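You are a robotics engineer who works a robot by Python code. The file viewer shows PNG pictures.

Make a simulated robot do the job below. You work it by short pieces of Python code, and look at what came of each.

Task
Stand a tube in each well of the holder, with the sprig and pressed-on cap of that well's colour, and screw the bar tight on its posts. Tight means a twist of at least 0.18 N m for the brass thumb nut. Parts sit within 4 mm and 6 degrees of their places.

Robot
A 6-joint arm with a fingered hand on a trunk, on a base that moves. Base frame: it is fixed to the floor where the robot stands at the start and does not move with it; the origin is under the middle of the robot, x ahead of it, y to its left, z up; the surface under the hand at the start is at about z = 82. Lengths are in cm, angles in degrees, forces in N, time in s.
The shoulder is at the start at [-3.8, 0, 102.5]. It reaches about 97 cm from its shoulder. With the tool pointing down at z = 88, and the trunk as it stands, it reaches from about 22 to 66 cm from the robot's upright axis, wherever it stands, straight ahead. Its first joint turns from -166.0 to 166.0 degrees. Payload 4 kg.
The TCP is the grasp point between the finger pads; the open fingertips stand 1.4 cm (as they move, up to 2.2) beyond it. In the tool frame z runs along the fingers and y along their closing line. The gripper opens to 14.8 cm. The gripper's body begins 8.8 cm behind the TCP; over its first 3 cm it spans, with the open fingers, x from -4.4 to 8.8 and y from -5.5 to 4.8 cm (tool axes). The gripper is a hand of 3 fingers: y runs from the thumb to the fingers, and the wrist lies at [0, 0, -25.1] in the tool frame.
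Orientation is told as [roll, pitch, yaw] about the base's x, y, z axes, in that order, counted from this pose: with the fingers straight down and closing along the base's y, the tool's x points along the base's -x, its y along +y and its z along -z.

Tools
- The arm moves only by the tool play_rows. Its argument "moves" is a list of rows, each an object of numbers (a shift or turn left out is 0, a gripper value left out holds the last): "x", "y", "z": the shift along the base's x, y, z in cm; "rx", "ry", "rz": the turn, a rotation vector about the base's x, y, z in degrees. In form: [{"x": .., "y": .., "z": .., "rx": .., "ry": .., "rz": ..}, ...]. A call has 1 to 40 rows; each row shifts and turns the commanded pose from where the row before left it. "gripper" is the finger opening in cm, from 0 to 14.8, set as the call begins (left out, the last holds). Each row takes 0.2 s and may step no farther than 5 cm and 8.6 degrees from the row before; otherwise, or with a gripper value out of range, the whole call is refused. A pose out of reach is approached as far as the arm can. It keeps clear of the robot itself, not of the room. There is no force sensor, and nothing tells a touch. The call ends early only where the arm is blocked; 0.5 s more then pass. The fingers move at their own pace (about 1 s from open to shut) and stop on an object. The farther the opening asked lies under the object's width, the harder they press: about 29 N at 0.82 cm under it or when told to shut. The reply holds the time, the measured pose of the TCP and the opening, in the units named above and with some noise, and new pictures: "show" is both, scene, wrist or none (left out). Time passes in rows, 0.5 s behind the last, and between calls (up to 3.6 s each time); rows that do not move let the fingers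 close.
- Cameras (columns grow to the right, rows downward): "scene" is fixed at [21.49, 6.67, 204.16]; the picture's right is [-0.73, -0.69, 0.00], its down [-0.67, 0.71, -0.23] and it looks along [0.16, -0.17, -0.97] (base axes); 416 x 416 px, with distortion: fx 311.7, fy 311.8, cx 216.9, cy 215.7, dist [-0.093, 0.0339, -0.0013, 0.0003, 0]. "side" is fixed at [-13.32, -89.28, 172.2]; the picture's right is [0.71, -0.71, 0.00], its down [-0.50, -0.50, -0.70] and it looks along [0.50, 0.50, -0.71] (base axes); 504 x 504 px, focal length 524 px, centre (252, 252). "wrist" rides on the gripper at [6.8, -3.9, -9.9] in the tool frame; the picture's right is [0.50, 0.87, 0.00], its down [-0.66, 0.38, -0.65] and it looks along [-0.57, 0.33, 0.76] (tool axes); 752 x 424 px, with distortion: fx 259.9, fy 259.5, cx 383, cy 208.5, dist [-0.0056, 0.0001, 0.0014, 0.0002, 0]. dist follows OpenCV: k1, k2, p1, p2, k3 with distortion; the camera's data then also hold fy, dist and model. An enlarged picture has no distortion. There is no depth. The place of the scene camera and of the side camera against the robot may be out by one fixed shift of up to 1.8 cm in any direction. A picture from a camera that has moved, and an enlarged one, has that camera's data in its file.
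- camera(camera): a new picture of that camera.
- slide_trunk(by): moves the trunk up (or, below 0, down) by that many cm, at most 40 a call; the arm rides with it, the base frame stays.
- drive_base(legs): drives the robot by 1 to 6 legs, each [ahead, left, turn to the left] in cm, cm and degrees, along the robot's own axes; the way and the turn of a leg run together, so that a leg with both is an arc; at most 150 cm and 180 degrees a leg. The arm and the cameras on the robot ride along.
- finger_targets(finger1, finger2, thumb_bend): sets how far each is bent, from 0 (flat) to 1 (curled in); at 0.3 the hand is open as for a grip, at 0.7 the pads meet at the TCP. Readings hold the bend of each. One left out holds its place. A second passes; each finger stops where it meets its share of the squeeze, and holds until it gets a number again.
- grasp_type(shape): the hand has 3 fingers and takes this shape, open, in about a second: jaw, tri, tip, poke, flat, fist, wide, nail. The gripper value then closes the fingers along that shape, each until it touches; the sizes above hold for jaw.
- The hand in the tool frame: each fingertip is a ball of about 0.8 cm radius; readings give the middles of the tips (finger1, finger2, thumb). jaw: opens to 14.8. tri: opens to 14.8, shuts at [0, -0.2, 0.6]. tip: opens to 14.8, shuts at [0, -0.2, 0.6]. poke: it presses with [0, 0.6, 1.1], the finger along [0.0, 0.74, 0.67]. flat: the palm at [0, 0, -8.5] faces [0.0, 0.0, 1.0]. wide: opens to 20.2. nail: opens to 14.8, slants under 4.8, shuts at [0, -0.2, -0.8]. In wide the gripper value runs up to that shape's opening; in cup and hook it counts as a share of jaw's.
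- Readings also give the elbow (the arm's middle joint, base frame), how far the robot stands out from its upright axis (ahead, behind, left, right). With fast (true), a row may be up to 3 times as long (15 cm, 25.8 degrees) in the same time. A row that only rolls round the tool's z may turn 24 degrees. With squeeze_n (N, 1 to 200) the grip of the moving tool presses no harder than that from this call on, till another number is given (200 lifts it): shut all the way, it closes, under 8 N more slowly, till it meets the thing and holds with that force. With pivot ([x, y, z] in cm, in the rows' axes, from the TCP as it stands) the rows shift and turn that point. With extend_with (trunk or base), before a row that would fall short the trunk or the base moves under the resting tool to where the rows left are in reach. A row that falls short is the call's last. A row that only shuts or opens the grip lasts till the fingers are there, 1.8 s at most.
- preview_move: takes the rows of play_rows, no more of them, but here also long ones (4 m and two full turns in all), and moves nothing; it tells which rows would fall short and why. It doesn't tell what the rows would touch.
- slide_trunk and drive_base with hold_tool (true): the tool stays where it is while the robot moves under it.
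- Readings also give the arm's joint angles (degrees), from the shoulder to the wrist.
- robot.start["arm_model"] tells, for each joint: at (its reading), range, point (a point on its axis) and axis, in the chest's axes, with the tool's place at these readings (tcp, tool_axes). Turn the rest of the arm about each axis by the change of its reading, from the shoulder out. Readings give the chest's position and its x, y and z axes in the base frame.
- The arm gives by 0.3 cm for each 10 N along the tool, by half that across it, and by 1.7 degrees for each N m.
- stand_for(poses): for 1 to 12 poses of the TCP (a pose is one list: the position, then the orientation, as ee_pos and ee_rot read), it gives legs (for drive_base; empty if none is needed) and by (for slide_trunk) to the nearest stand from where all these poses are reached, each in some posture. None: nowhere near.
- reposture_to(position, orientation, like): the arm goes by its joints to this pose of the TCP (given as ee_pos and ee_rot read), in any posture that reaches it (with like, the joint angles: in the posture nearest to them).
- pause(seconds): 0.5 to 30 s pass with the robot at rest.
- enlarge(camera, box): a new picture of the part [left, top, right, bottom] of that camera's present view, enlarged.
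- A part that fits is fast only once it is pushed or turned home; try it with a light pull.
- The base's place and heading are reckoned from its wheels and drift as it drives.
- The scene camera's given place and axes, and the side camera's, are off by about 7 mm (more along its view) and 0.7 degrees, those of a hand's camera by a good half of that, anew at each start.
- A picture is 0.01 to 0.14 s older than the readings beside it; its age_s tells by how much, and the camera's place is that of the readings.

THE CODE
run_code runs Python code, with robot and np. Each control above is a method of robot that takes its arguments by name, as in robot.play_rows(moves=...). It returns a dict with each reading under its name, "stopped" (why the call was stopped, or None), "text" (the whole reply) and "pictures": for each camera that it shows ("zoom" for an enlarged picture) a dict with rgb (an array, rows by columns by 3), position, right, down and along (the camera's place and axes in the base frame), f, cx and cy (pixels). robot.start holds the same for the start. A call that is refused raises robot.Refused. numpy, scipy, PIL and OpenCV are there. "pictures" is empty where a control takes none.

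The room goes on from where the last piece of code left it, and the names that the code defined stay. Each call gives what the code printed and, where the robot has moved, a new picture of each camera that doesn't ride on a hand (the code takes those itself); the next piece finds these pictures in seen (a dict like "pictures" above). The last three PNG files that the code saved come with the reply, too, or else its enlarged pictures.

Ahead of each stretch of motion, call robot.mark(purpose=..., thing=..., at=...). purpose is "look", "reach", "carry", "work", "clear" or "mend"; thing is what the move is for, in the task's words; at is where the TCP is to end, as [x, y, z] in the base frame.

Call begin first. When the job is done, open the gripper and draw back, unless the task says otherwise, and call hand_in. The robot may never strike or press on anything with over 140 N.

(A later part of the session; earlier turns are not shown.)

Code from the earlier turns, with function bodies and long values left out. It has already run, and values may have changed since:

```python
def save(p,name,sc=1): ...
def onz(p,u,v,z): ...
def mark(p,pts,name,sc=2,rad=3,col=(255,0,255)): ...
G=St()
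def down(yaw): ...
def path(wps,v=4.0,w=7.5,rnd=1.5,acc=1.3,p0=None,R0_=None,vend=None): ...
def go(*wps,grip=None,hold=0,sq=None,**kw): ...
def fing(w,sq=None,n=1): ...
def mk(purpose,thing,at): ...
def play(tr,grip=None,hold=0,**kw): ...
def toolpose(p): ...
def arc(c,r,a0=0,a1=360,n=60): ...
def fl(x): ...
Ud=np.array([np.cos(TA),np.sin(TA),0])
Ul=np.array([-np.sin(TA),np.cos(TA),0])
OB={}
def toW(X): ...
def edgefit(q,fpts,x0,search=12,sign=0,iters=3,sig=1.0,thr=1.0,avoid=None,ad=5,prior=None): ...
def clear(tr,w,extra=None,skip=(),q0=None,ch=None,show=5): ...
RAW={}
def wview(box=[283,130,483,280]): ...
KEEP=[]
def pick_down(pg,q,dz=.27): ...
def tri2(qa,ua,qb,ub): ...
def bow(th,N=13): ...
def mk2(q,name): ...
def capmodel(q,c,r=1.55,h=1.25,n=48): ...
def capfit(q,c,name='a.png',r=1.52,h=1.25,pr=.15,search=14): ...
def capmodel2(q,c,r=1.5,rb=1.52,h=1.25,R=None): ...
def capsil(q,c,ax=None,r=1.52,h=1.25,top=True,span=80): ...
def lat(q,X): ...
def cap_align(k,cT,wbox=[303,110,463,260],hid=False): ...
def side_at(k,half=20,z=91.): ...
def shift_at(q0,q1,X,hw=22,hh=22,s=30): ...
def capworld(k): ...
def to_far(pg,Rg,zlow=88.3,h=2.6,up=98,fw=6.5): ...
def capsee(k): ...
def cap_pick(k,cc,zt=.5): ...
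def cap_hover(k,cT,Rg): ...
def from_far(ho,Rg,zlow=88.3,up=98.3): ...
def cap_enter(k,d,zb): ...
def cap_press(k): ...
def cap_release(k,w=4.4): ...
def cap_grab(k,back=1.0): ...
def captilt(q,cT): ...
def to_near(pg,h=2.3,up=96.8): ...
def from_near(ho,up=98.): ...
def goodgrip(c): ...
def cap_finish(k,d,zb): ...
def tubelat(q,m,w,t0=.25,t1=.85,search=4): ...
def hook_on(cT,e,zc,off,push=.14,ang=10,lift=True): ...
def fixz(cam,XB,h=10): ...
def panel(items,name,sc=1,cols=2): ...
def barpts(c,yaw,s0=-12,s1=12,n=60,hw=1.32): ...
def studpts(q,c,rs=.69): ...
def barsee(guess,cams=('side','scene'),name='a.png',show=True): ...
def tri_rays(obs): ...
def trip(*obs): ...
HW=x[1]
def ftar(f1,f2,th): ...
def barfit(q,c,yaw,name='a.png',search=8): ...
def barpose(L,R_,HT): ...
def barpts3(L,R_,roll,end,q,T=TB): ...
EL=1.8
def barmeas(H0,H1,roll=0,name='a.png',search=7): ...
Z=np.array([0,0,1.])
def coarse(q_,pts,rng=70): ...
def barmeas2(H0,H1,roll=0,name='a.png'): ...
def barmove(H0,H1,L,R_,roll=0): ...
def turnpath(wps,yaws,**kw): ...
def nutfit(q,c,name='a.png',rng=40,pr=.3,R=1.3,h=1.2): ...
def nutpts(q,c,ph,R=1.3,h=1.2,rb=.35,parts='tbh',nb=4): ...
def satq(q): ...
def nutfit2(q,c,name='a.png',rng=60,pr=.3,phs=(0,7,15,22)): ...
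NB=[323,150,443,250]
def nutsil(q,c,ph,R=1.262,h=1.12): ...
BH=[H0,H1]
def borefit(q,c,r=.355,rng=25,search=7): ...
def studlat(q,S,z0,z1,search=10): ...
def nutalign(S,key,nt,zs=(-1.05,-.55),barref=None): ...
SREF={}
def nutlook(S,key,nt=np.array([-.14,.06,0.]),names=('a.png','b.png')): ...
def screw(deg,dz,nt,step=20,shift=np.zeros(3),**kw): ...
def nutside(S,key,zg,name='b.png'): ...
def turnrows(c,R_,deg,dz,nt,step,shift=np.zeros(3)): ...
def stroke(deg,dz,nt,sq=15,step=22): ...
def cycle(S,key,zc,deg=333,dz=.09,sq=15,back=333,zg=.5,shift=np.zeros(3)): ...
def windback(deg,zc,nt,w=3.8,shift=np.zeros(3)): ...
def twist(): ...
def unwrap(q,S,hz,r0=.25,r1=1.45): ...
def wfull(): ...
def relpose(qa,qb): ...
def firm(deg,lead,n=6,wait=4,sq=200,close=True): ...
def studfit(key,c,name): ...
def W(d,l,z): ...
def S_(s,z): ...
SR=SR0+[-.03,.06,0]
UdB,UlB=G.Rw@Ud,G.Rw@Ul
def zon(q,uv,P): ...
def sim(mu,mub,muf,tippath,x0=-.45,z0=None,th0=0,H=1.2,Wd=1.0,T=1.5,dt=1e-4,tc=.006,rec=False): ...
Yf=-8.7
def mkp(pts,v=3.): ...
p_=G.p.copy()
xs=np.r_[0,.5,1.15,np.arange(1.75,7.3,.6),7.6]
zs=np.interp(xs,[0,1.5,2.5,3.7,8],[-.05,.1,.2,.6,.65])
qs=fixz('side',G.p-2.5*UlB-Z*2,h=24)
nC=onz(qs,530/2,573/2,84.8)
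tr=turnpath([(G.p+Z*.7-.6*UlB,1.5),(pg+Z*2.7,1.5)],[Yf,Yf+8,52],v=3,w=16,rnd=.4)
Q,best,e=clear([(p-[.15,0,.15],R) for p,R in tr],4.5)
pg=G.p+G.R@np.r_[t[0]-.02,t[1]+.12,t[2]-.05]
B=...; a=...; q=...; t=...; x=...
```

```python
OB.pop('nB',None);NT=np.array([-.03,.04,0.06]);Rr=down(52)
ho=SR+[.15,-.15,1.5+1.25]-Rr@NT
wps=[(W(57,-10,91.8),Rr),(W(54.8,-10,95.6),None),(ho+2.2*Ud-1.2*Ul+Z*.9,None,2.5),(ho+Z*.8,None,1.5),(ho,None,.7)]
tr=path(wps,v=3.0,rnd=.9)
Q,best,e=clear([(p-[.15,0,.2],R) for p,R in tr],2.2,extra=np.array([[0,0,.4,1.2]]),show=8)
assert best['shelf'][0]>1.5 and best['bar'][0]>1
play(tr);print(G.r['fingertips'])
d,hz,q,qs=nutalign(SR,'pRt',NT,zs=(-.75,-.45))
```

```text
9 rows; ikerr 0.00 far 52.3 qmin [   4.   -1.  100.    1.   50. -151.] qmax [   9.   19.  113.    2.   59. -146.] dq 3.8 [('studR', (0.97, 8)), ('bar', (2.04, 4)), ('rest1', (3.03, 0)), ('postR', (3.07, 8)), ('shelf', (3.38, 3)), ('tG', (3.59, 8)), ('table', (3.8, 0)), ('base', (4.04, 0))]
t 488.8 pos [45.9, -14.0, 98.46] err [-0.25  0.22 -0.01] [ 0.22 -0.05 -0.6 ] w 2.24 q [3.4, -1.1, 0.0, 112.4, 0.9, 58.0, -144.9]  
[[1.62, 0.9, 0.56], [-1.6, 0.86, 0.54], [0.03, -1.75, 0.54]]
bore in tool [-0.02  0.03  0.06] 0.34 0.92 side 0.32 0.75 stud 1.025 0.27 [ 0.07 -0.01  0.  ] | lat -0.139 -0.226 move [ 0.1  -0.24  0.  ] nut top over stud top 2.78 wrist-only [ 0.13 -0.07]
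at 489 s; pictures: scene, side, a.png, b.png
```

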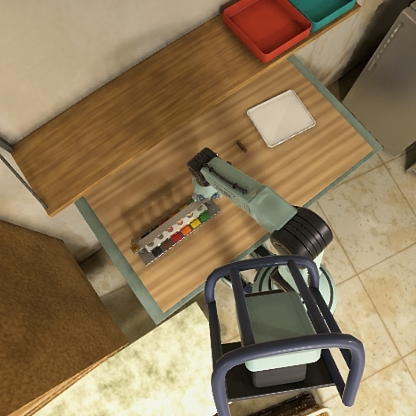

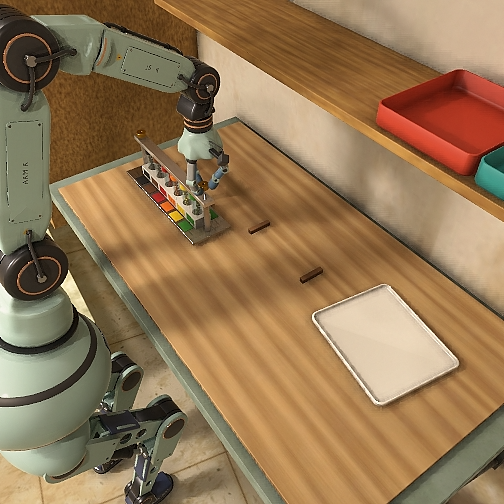

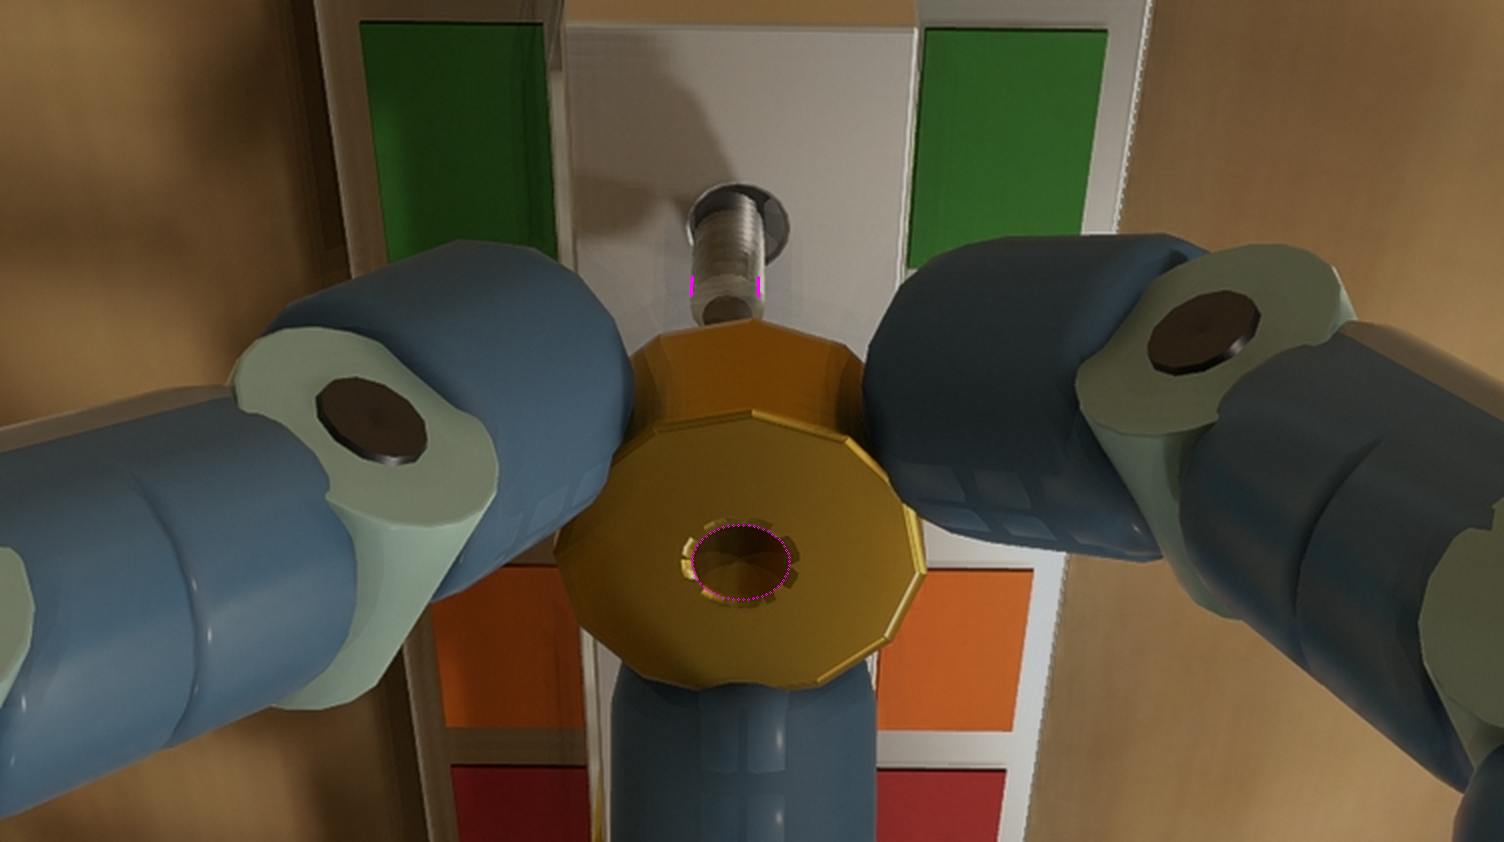

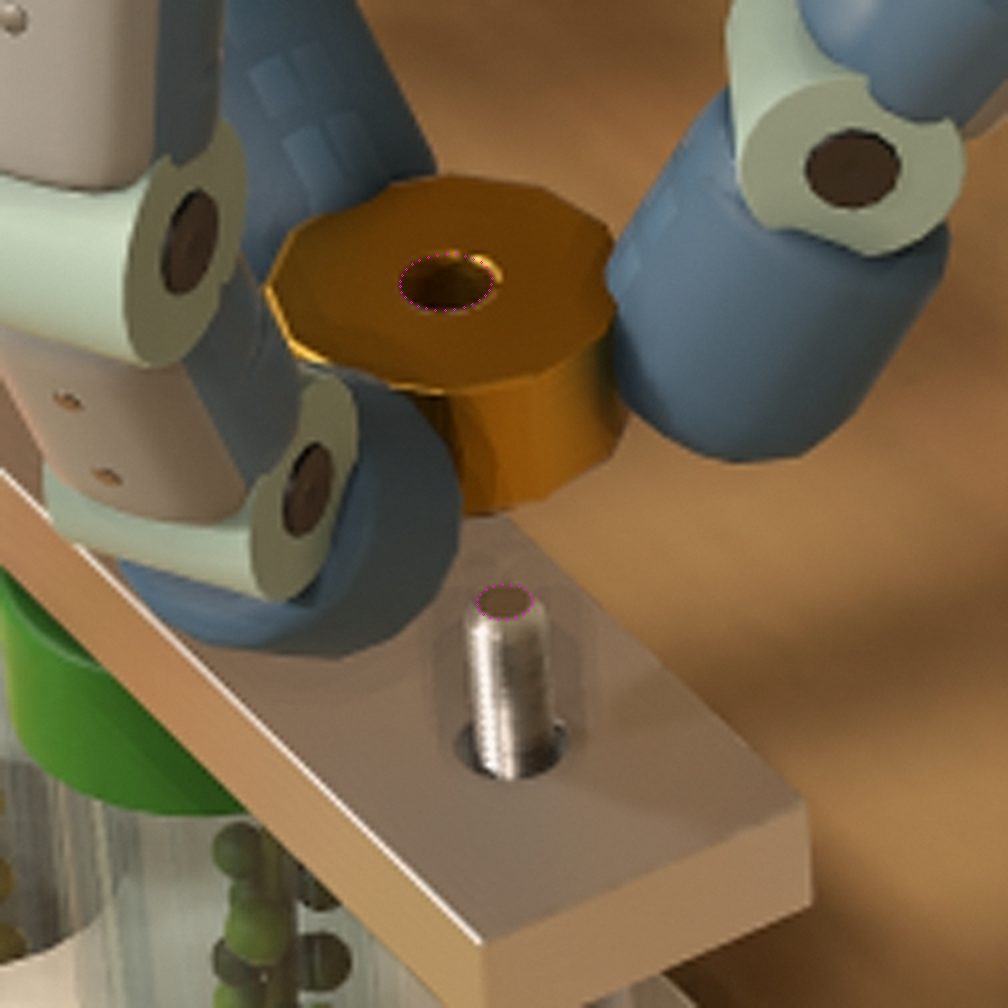

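```python
Ps=trip((q,727.5/2,313/2),(qs,504/2,601.5/2));Pb=trip((q,741/2,562/2),(qs,449/2,282/2));print(Ps,Pb,Ps-Pb)
a,B=toolpose(RAW[id(q)]);Ws=onz(q,727.5/2,313/2,95.66);Wb=onz(q,741/2,562/2,a[2]-.06);print('wrist only',Ws-Wb)
dw,nw=lat(q,SR);ds,ns=lat(qs,SR);d2=np.linalg.solve(np.array([nw[:2],ns[:2]]),[-.122,-.215]);print(d2)
def barlat(q,P):
    "sideways place of the bar's two long edges and its end in a hand picture"
    l=(BH[0]-BH[1])/np.linalg.norm(BH[0]-BH[1]);dd=np.cross(l,Z);t=np.linspace(-1.6,-.1,20)[:,None];w=np.linspace(-1.1,1.1,20)[:,None]
    def f(x):
        c=P+x[0]*dd+x[1]*l;A=[c+t*l+HW*dd,c+t*l-HW*dd,c-EL*l+w*dd];return np.vstack(A),np.vstack([A[0]+.01*l,A[1]+.01*l,A[2]+.01*dd])
    best=None
    for x0 in((0,0),(.1,0),(-.1,0),(0,.15),(0,-.15)):
        x,e,fr,E=edgefit(q,f,np.array(x0)+1e-3,search=7,thr=1.)
        if best is None or fr>best[2]: best=(x,e,fr)
    x,e,fr=best;return P+x[0]*dd+x[1]*l,fr,f(x)[0]
Hc,fr,P=barlat(q,np.r_[SR[:2],94.52]);print(Hc-Ws,fr);HREF=Ws-Hc
d=np.r_[(d2+(Ps-Pb)[:2]+(Ws-Wb)[:2])/3,0];print(d)
pn=G.p+d-Z*(2.77-1.7)
play(path([(pn+Z*.5,None,.5),(pn,None,.3)],rnd=.15))
q=wview([333,130,433,240]);a,B=toolpose(RAW[id(q)]);cw,rw,fw=borefit(q,a+B@NT,rng=40,search=10)
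Hc,fr,P=barlat(q,np.r_[SR[:2],94.52]);mark(q,np.vstack([arc(cw,rw)[0],P]),'a.png',rad=1);sw=Hc+HREF
qs=fixz('side',SR+Z*1,h=14);cs,r2,f2=borefit(qs,cw,rng=22,search=5);mark(qs,np.vstack([arc(cs,r2,n=30)[0],arc(SREF['pRt'],.2,n=20)[0]]),'b.png',rad=1)
lw=(sw-cw)@nw;ls=(SREF['pRt']-cs)@ns+.012
Ps=tri_rays([(sw,q),(SREF['pRt'],qs)]);Pb=tri_rays([(cw,q),(cs,qs)])
print(fr,fw,f2,'lat',lw,ls,'solve',np.linalg.solve(np.array([nw[:2],ns[:2]]),[lw,ls]),'wrist',sw-cw,'tri',Ps-Pb)
```

```text
[ 45.99 -14.15  95.72] [ 45.93 -13.87  98.46] [ 0.06 -0.28 -2.73]
wrist only [ 0.09 -0.19 -2.88]
[ 0.08 -0.24]
[-0.15 -0.06 -1.14] 0.5833333333333334
[ 0.08 -0.24  0.  ]
t 489.9 pos [45.92, -14.35, 97.34] err [-0.31  0.11 -0.06] [ 0.28  0.03 -0.6 ] w 2.24 q [4.0, -0.2, 0.0, 113.5, 1.1, 56.1, -145.6]  
0.38333333333333336 0.48 0.85 lat -0.19766927229650438 -0.02087586341212033 solve [0.25 0.28] wrist [ 0.23  0.15 -1.57] tri [ 0.23  0.24 -1.69]
at 490 s; pictures: scene, side, a.png, b.png
```

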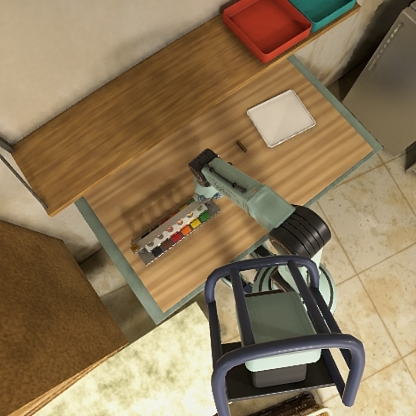

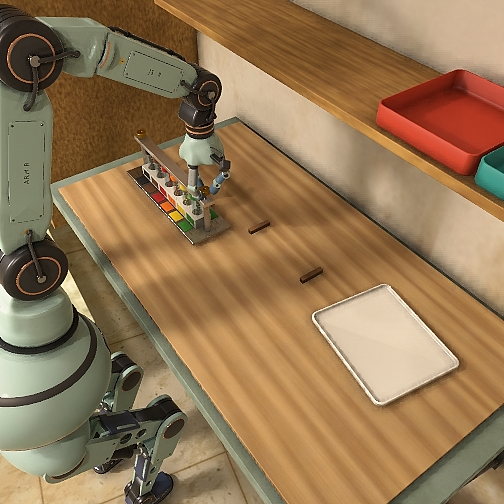

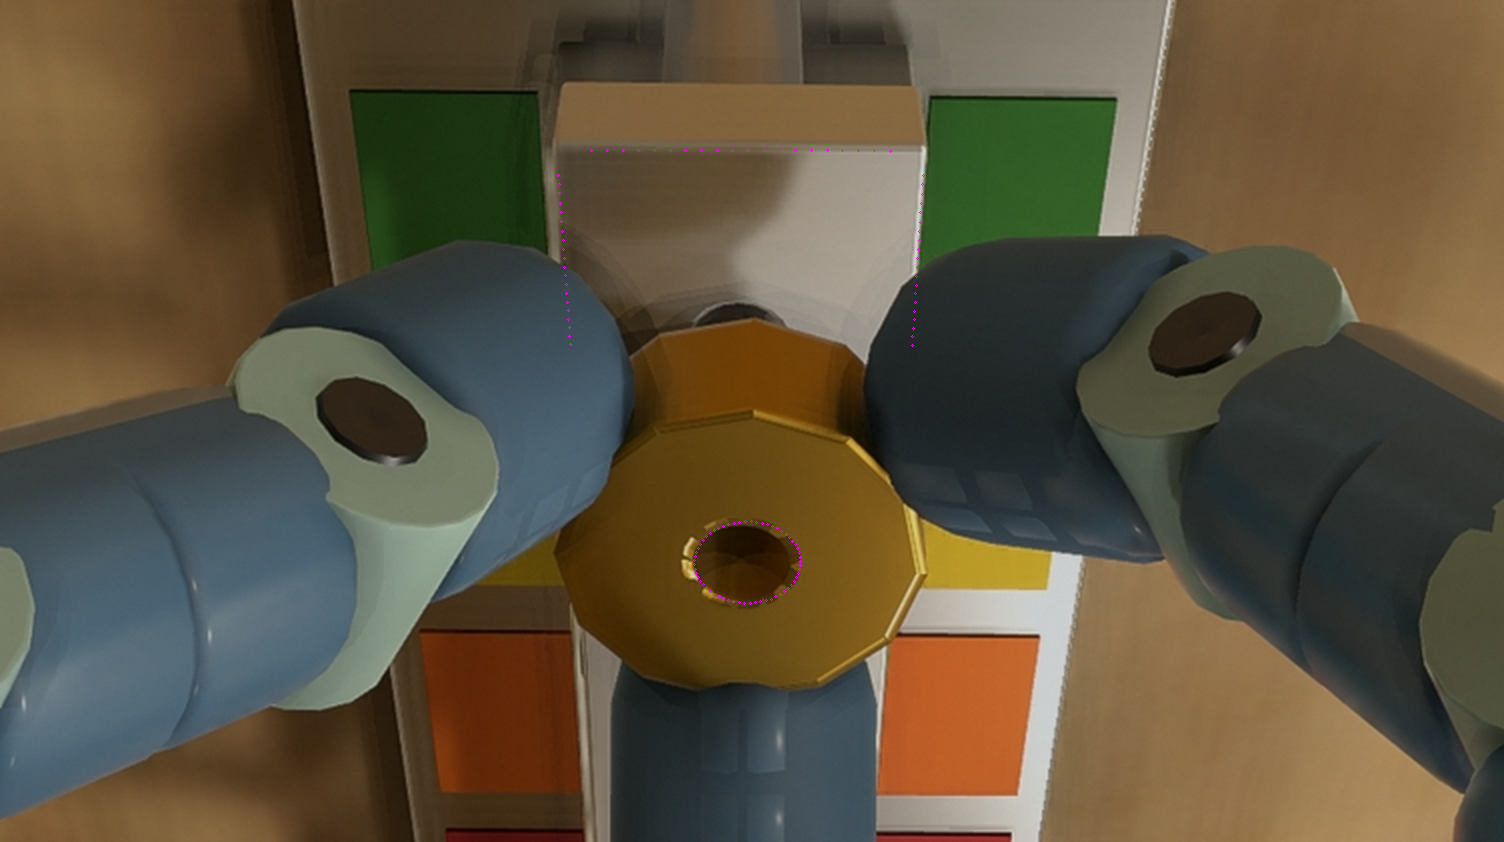

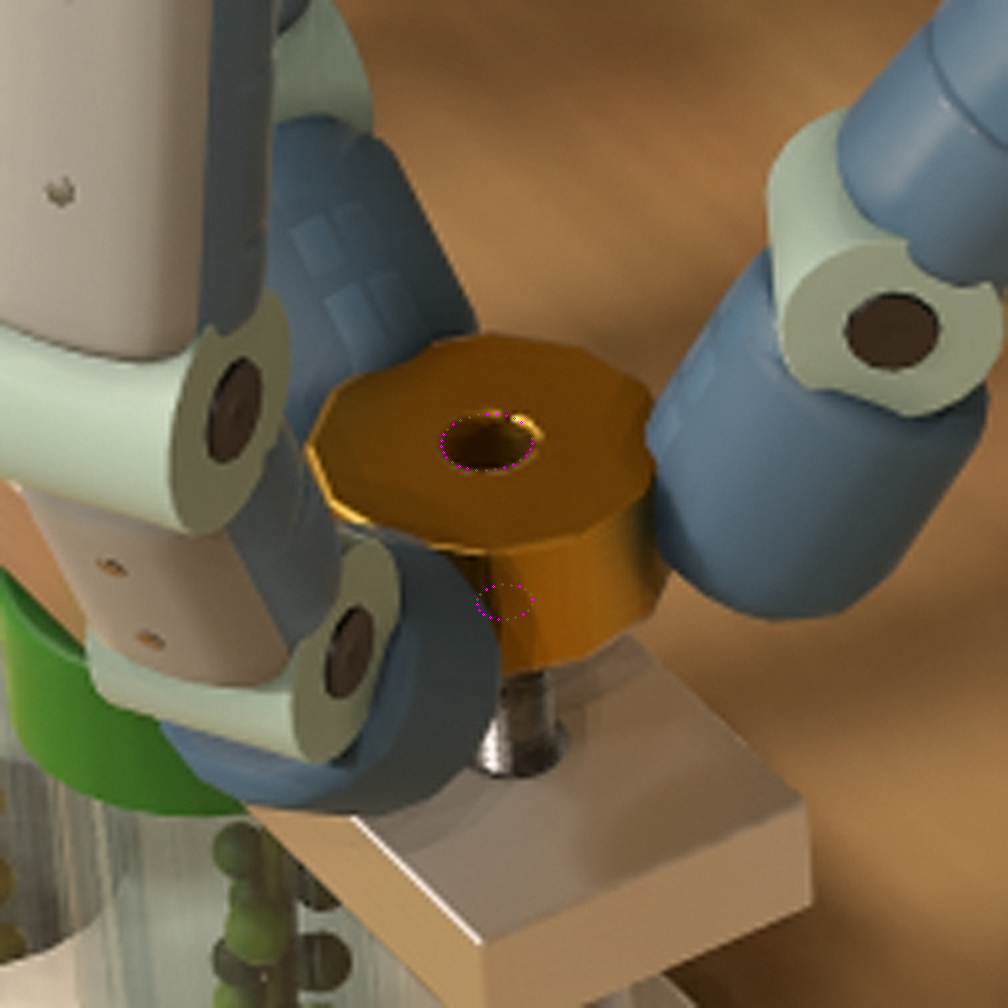

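```python
d=np.array([.155,.12,0]);p_=G.p.copy()
play([(p_+d*.6,G.R),(p_+d-Z*.03,G.R),(p_+d-Z*.22,G.R),(p_+d-Z*.5,G.R)]);print(G.r['fingertips'])
def lookR():
    q=wview([333,130,433,240]);a,B=toolpose(RAW[id(q)]);cw=onz(q,741/2,562/2,a[2]-.06)
    Hc,fr,P=barlat(q,np.r_[SR[:2],94.52]);mark(q,np.vstack([arc(cw,.34)[0],P]),'a.png',rad=1);sw=Hc+HREF
    qs=fixz('side',SR+Z*1,h=14);cs,r2,f2=borefit(qs,cw,rng=22,search=5);mark(qs,np.vstack([arc(cs,r2,n=30)[0],arc(SREF['pRt'],.2,n=20)[0]]),'b.png',rad=1)
    lw=(sw-cw)@nw;ls=(SREF['pRt']-cs)@ns+.012
    Ps=tri_rays([(sw,q),(SREF['pRt'],qs)]);Pb=tri_rays([(cw,q),(cs,qs)])
    print(fr,f2,'lat',lw,ls,'solve',np.linalg.solve(np.array([nw[:2],ns[:2]]),[lw,ls]),'wrist',sw-cw,'tri',Ps-Pb)
lookR()
```

```text
t 491.1 pos [46.07, -14.27, 96.74] err [-0.31  0.07 -0.16] [ 0.22 -0.05 -0.6 ] w 2.24 q [3.7, 0.4, 0.0, 113.6, 1.0, 55.4, -145.3]  
[[1.56, 1.0, 0.52], [-1.6, 0.86, 0.54], [0.03, -1.75, 0.54]]
0.35 0.83 lat -0.13410320340041376 0.03218835652888502 solve [0.18 0.29] wrist [ 0.17  0.21 -1.17] tri [ 0.21  0.36 -1.42]
at 491 s; pictures: scene, side, a.png, b.png
```

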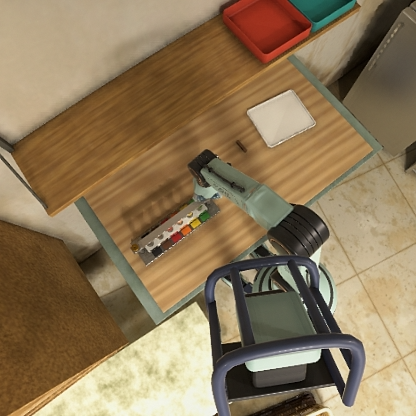

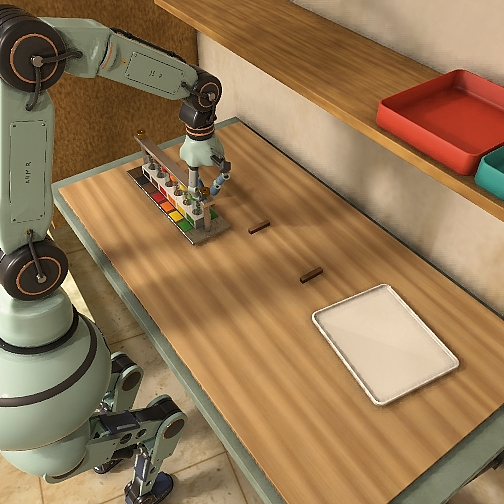

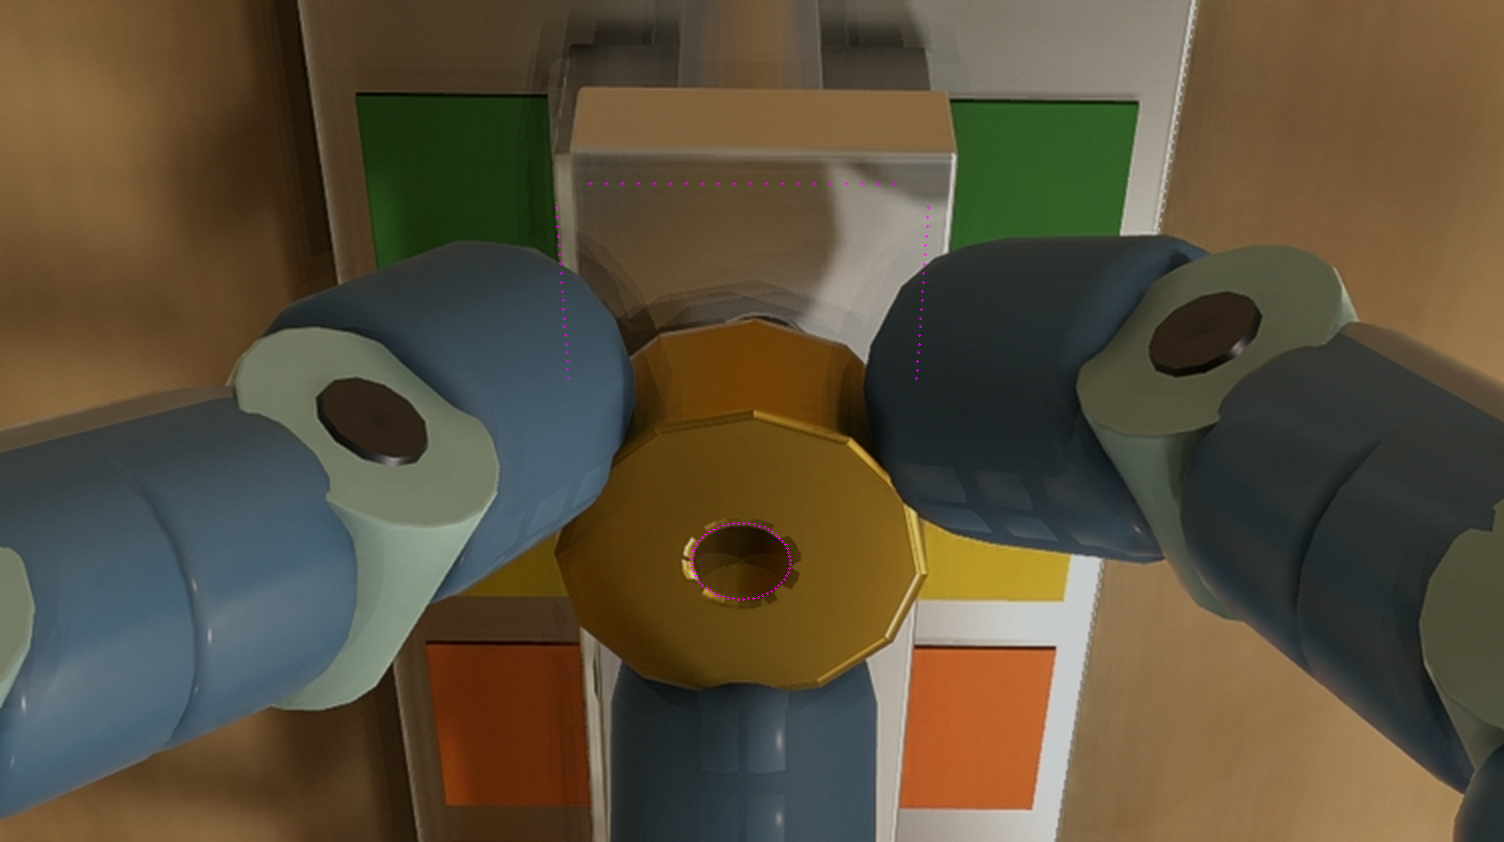

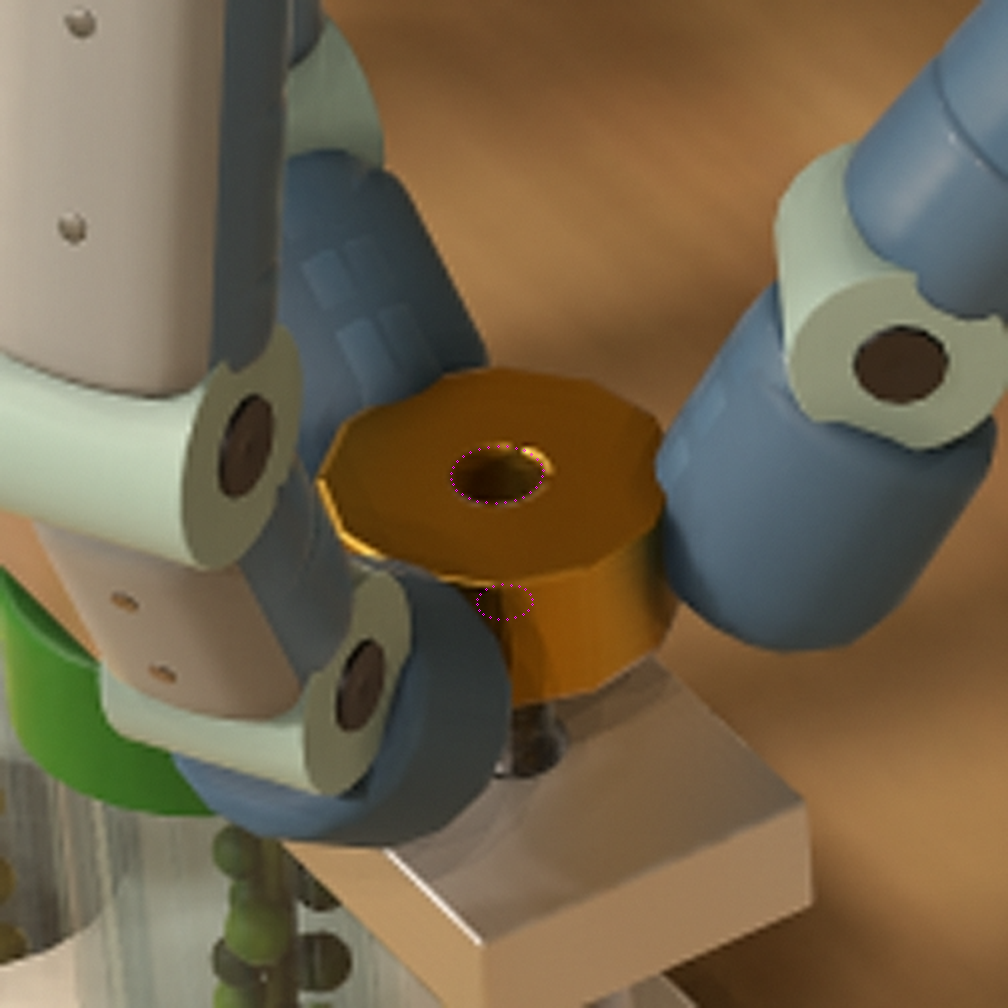

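```python
mk('work','brass thumb nut',G.p-Z*.9)
NT=np.array([-.03,.04,0.])
c=G.p+G.R@NT+np.array([-.04,0,0])
tr=[(c-G.R@NT-Z*.25,G.R),(c-G.R@NT-Z*.48,G.R)]+turnrows(c-Z*.48,G.R,311,.14,NT,20)
play(tr,fast=True);print(G.r['fingertips'],G.r["joints allow a turn about the tool's z of"])
hz,qs=nutside(SR,'pRt',.68)
q=wview(NB);save(q['rgb'],'a.png',1);i0=unwrap(q,SR,.6)
```

```text
t 495.5 pos [46.19, -14.26, 96.21] err [-0.18  0.05 -0.07] [-0.19  0.47 -0.8 ] w 2.18 q [3.4, 1.0, 0.0, 113.8, 0.6, 54.9, 166.4]  
[[1.57, 0.96, 0.63], [-1.43, 0.92, 0.52], [0.03, -1.75, 0.54]] [0.0, -330.0]
nut top over stud top 0.61 phase 10.1 fit 0.41
hand yaw 100.1 nut phase 7.3 (in hand 27.1) fit 0.60 in tool [ 0.01  0.04 -0.03]
at 495 s; pictures: scene, side, b.png, a.png
```

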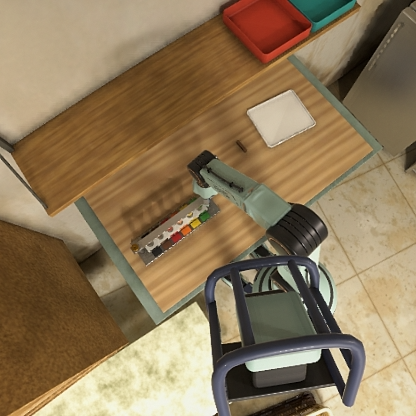

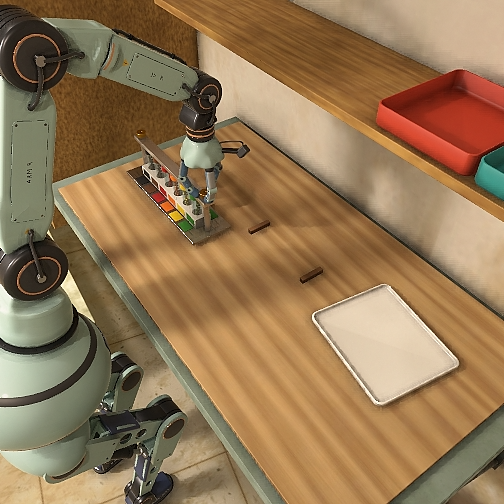

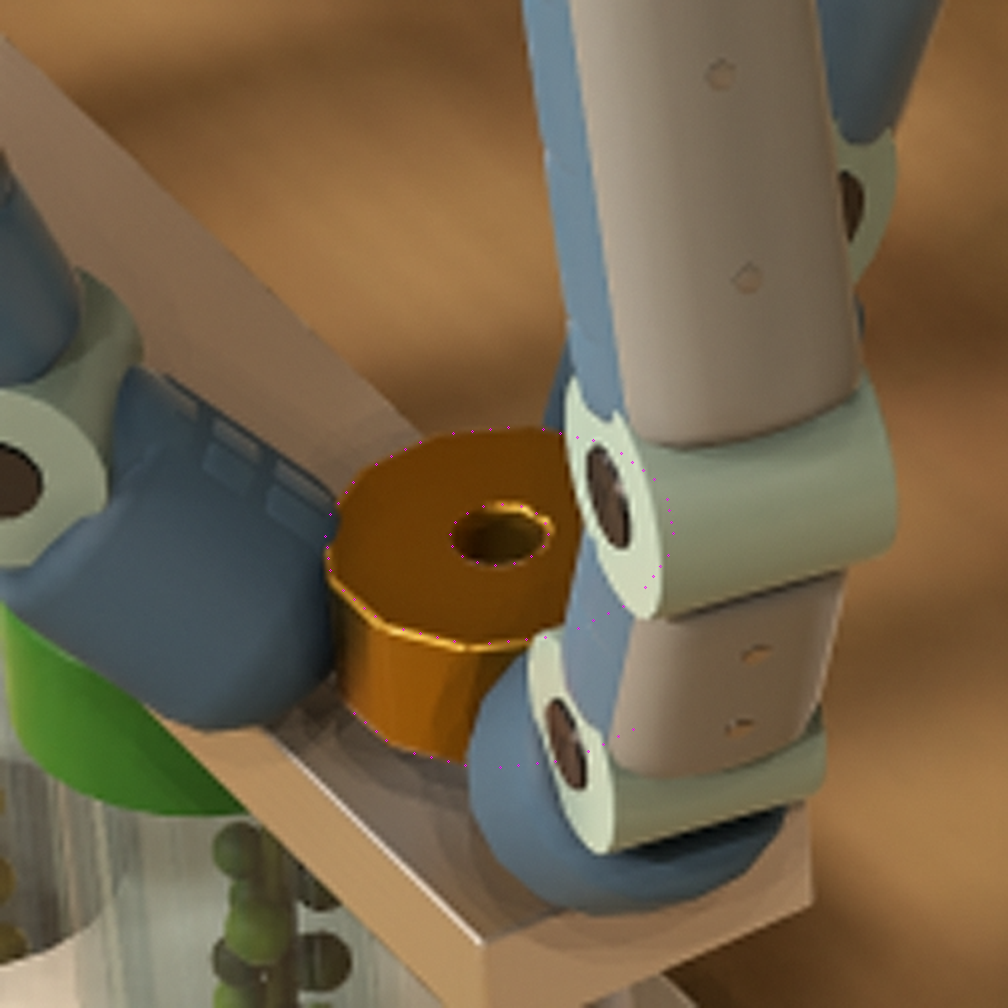

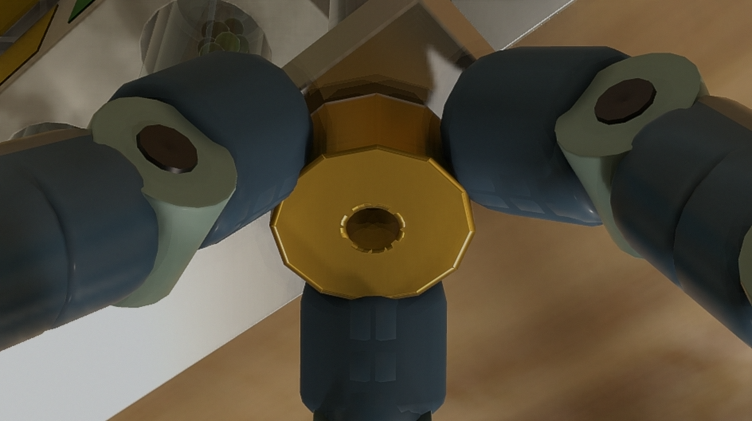

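```python
NT=np.array([-.02,.02,0.])
def stroke(deg,dz,nt,sq=15,step=22,w=1.3):
    c=G.p+G.R@np.r_[nt[:2],0]
    play([(G.p,G.R)]+turnrows(c,G.R,deg,dz,nt,step),grip=w,squeeze_n=sq,fast=True)
hz=cycle(SR,'pRt',96.48,sq=12,zg=.61)
```

```text
t 499.9 pos [46.17, -14.24, 96.38] err [-0.19  0.08 -0.1 ] [-0.01  0.32 -0.7 ] w 3.96 q [3.6, 0.9, 0.0, 113.6, 0.8, 55.1, -167.0]  
nut top over stud top 0.60 phase 10.6 fit 0.36
nut [ 46.1  -14.27  96.32   8.52] 0.3 0.8
in tool [0.02 0.14 0.13] [-0.12  0.03 -0.03]
t 504.5 pos [46.12, -14.2, 96.1] err [-0.25  0.11 -0.29] [ 0.01  0.51 -1.  ] w 2.4 q [3.4, 1.1, 0.0, 113.8, 0.7, 54.8, 166.4]  
[[1.53, 0.93, 0.49], [-1.52, 0.91, 0.44], [-0.04, -1.69, 0.43]]
nut top over stud top 0.52 phase 8.2 fit 0.41
at 504 s; pictures: scene, side, b.png, a.png
```

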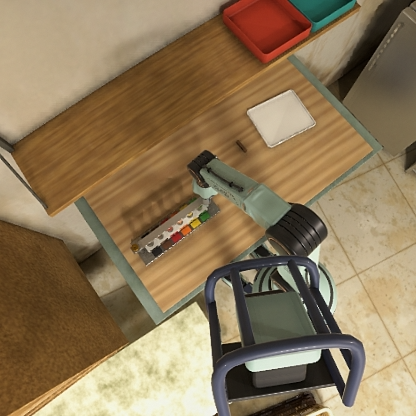

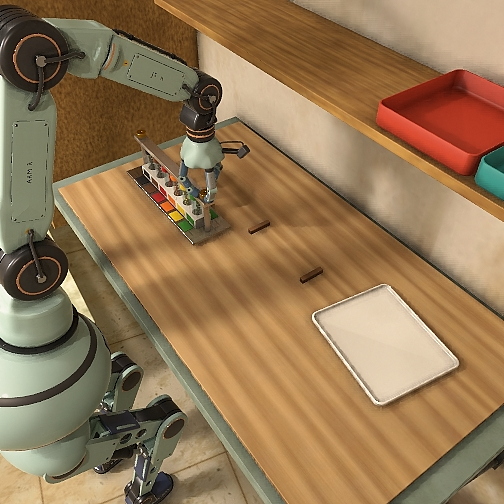

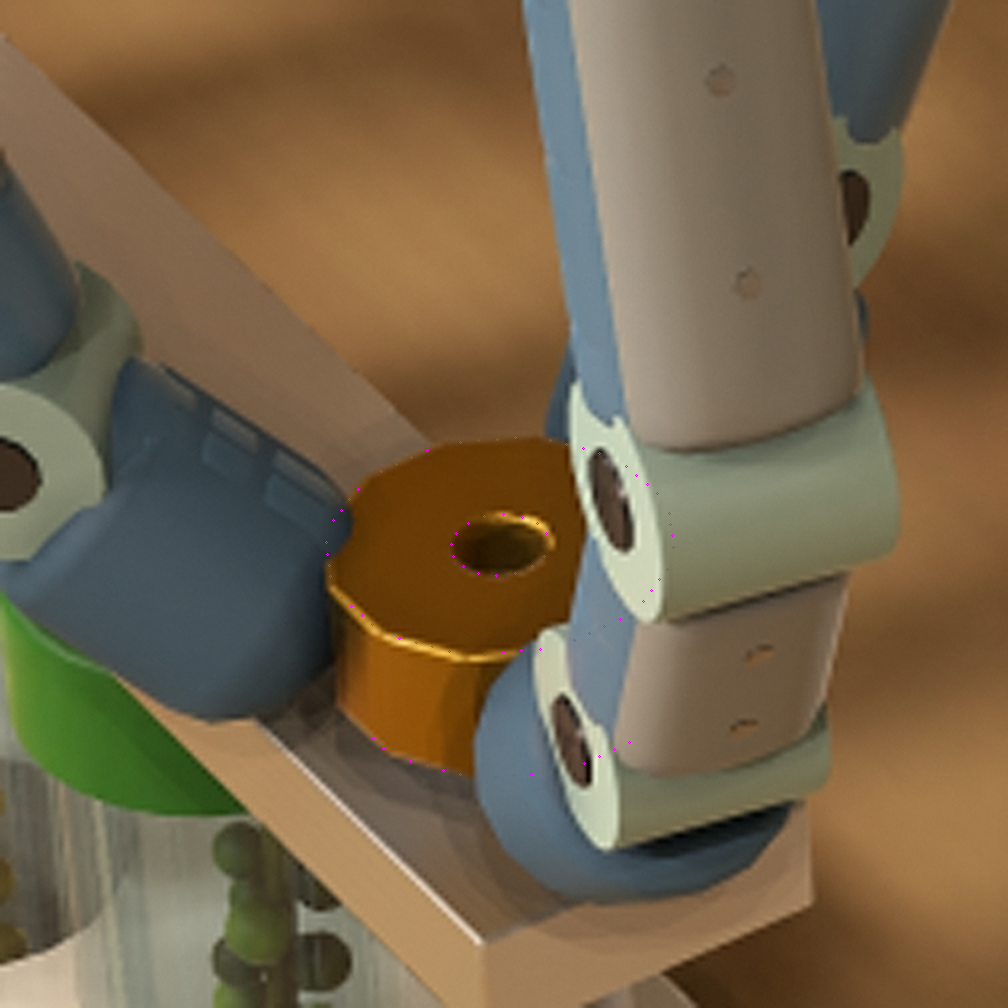

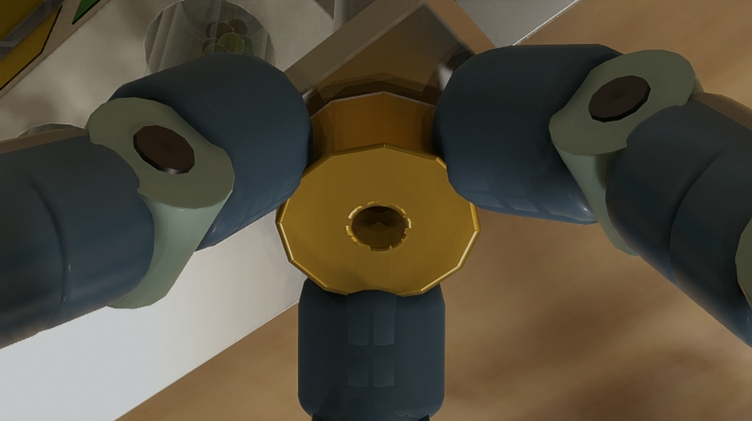

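```python
hz=cycle(SR,'pRt',96.40,sq=12,zg=.52,shift=np.array([.05,0,0]));twist();i1=unwrap(KEEP[-1],SR,.4)
```

```text
t 508.9 pos [46.32, -14.27, 96.16] err [-0.09  0.05 -0.24] [ 0.4  0.3 -0.6] w 3.82 q [3.8, 1.1, 0.0, 113.7, 1.2, 54.8, -167.5]  
nut top over stud top 0.51 phase 10.0 fit 0.30
nut [ 46.08 -14.23  96.12   7.56] 0.27 0.85
in tool [0.02 0.19 0.09] [-0.15  0.05 -0.19]
t 513.5 pos [46.2, -14.19, 96.08] err [-0.22  0.12 -0.23] [ 0.16  0.23 -1.2 ] w 2.45 q [3.6, 1.0, 0.0, 114.1, 1.1, 54.3, 166.2]  
[[1.59, 0.8, 0.54], [-1.62, 0.85, 0.5], [-0.1, -1.73, 0.34]]
nut top over stud top 0.42 phase 10.6 fit 0.42
finger twist [-3.2  0.9 -1.9] -1.4 tips z [0.54 0.5  0.34]
hand yaw 99.9 nut phase 6.9 (in hand 27.0) fit 0.59 in tool [ 0.06  0.08 -0.05]
at 513 s; pictures: scene, side, b.png, a.png
```

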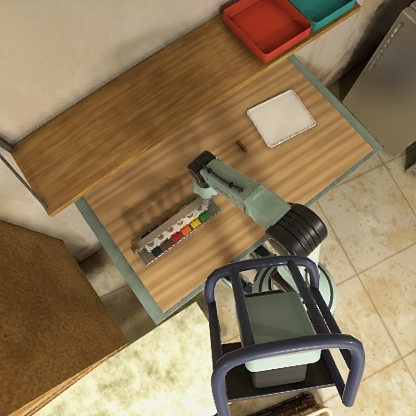

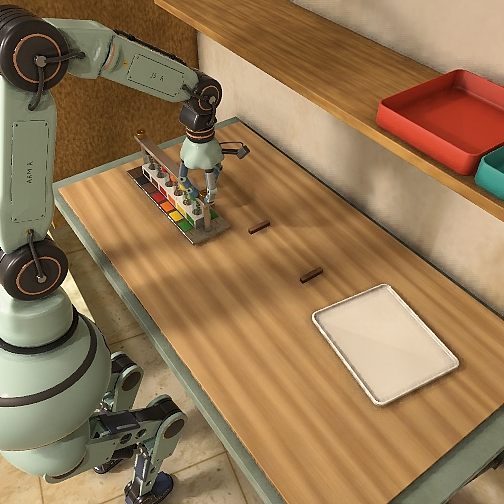

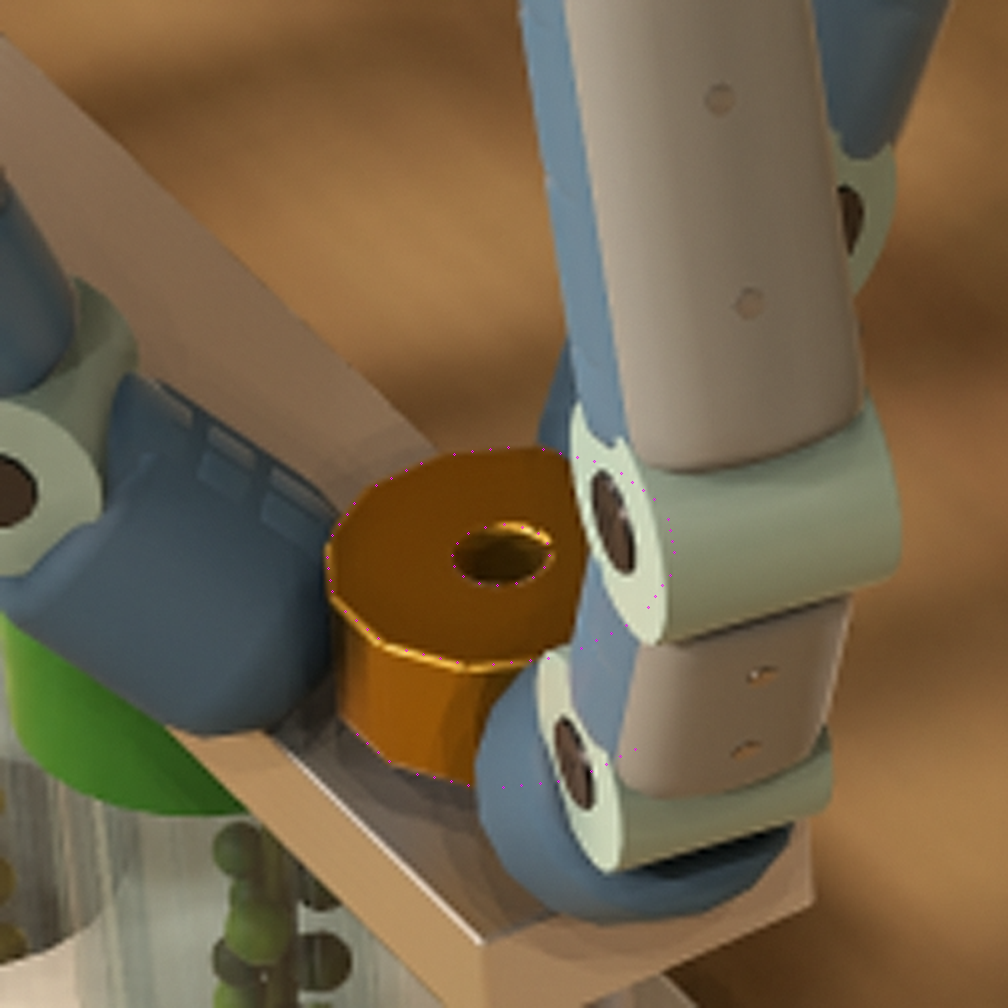

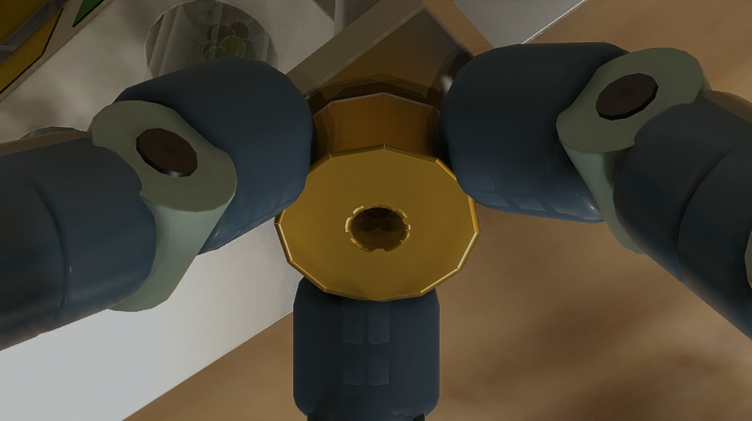

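```python
mk('work','right brass thumb nut',[G.p[0],G.p[1],96.3])
windback(330,96.28,NT)
hz0,qs=nutside(SR,'pRt',.42)
q=wview(NB);a,B=toolpose(RAW[id(q)]);x=nutfit2(q,np.r_[a[:2],SR[2]+hz0],None);t=B.T@(x[:3]-a);print('in tool',t,a-G.p)
im=unwrap(q,SR,.42);save(q['rgb'],'a.png',1)
print(G.r['joint angles'])
```

```text
t 517.9 pos [46.17, -14.07, 96.05] err [-0.24  0.25 -0.23] [-0.09  0.35 -0.7 ] w 3.81 q [3.4, 1.1, 0.0, 114.1, 0.7, 54.3, -163.9]  
nut top over stud top 0.43 phase 19.4 fit 0.34
nut [ 45.97 -14.23  96.08   7.27] 0.26 0.76
in tool [ 0.06  0.13 -0.05] [-0.3   0.1  -0.25]
hand yaw 70.4 nut phase 6.4 (in hand 26.0) fit 0.56 in tool [-0.07  0.27  0.23]
[3.4, 1.1, 0.0, 114.1, 0.7, 54.3, -163.9]
at 518 s; pictures: scene, side, b.png, a.png
```

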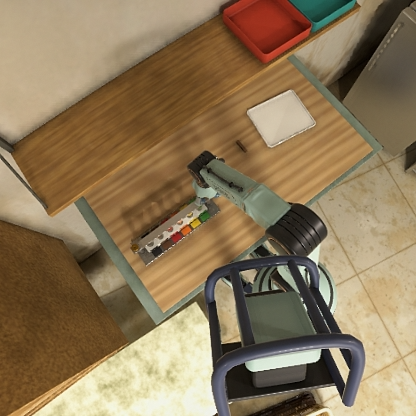

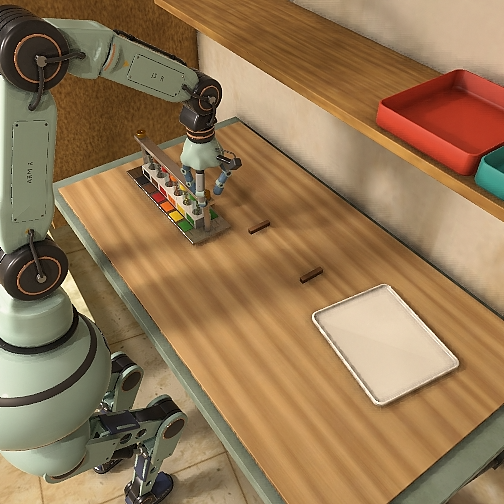

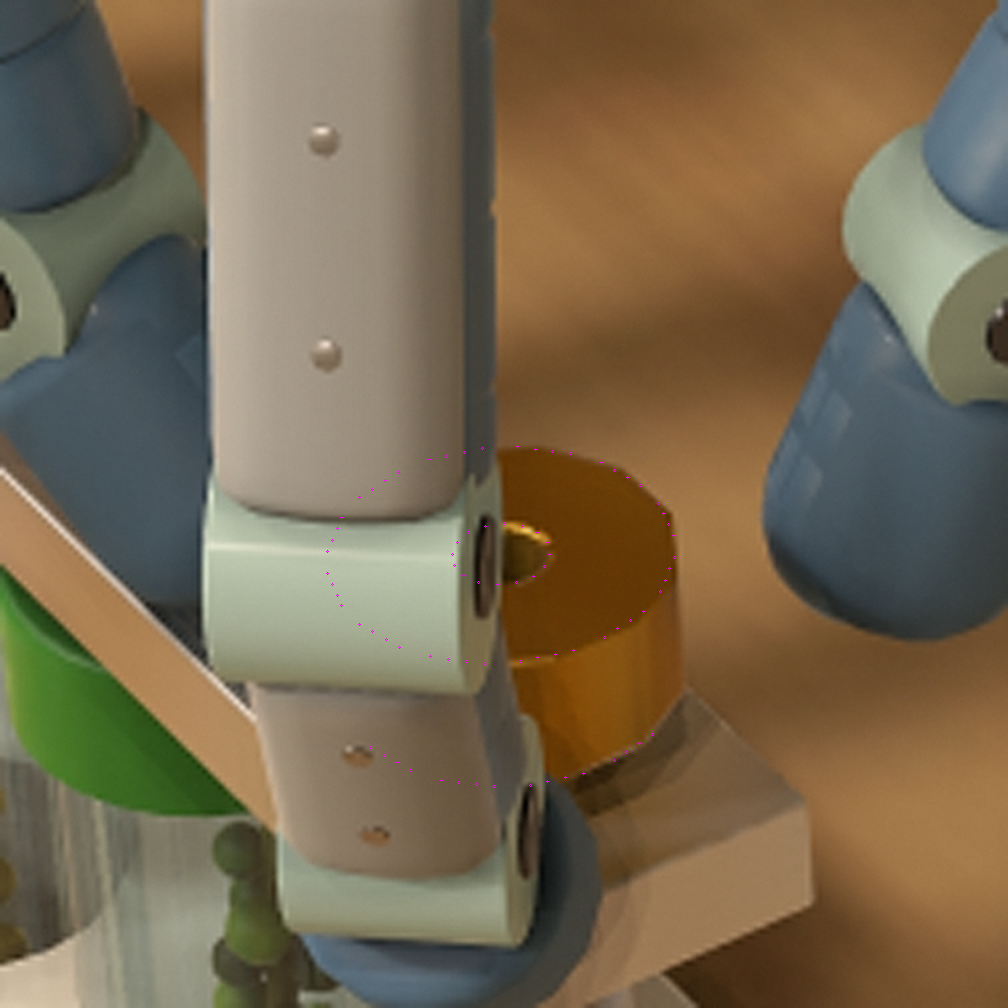

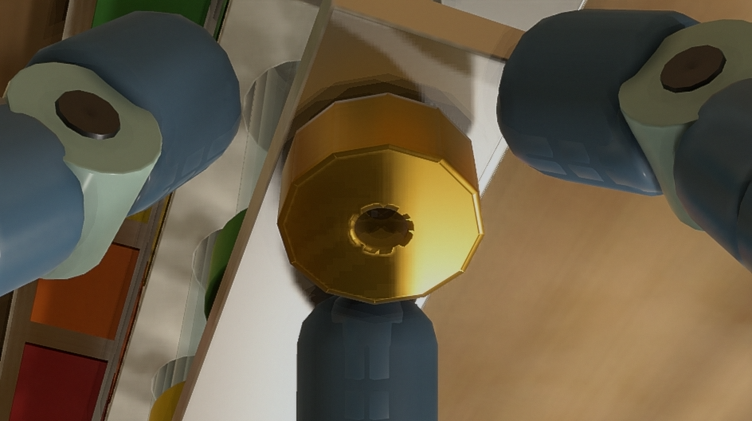

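```python
stroke(240,.06,NT,24,20,1.3)
twist();q=wview(NB);im=unwrap(q,SR,.36);save(q['rgb'],'a.png',1)
hz,qs=nutside(SR,'pRt',.36)
```

```text
t 522.5 pos [46.13, -14.09, 96.0] err [-0.28  0.18 -0.22] [-0.41  0.02 -0.7 ] w 2.38 q [3.3, 1.0, 0.0, 114.4, 0.4, 53.8, 76.6]  
finger twist [3.  5.1 3.8] 4.0 tips z [0.48 0.49 0.48]
hand yaw 190.3 nut phase 2.1 (in hand 21.8) fit 0.45 in tool [-0.18  0.06  0.05]
nut top over stud top 0.36 phase 0.8 fit 0.38
at 523 s; pictures: scene, side, a.png, b.png
```

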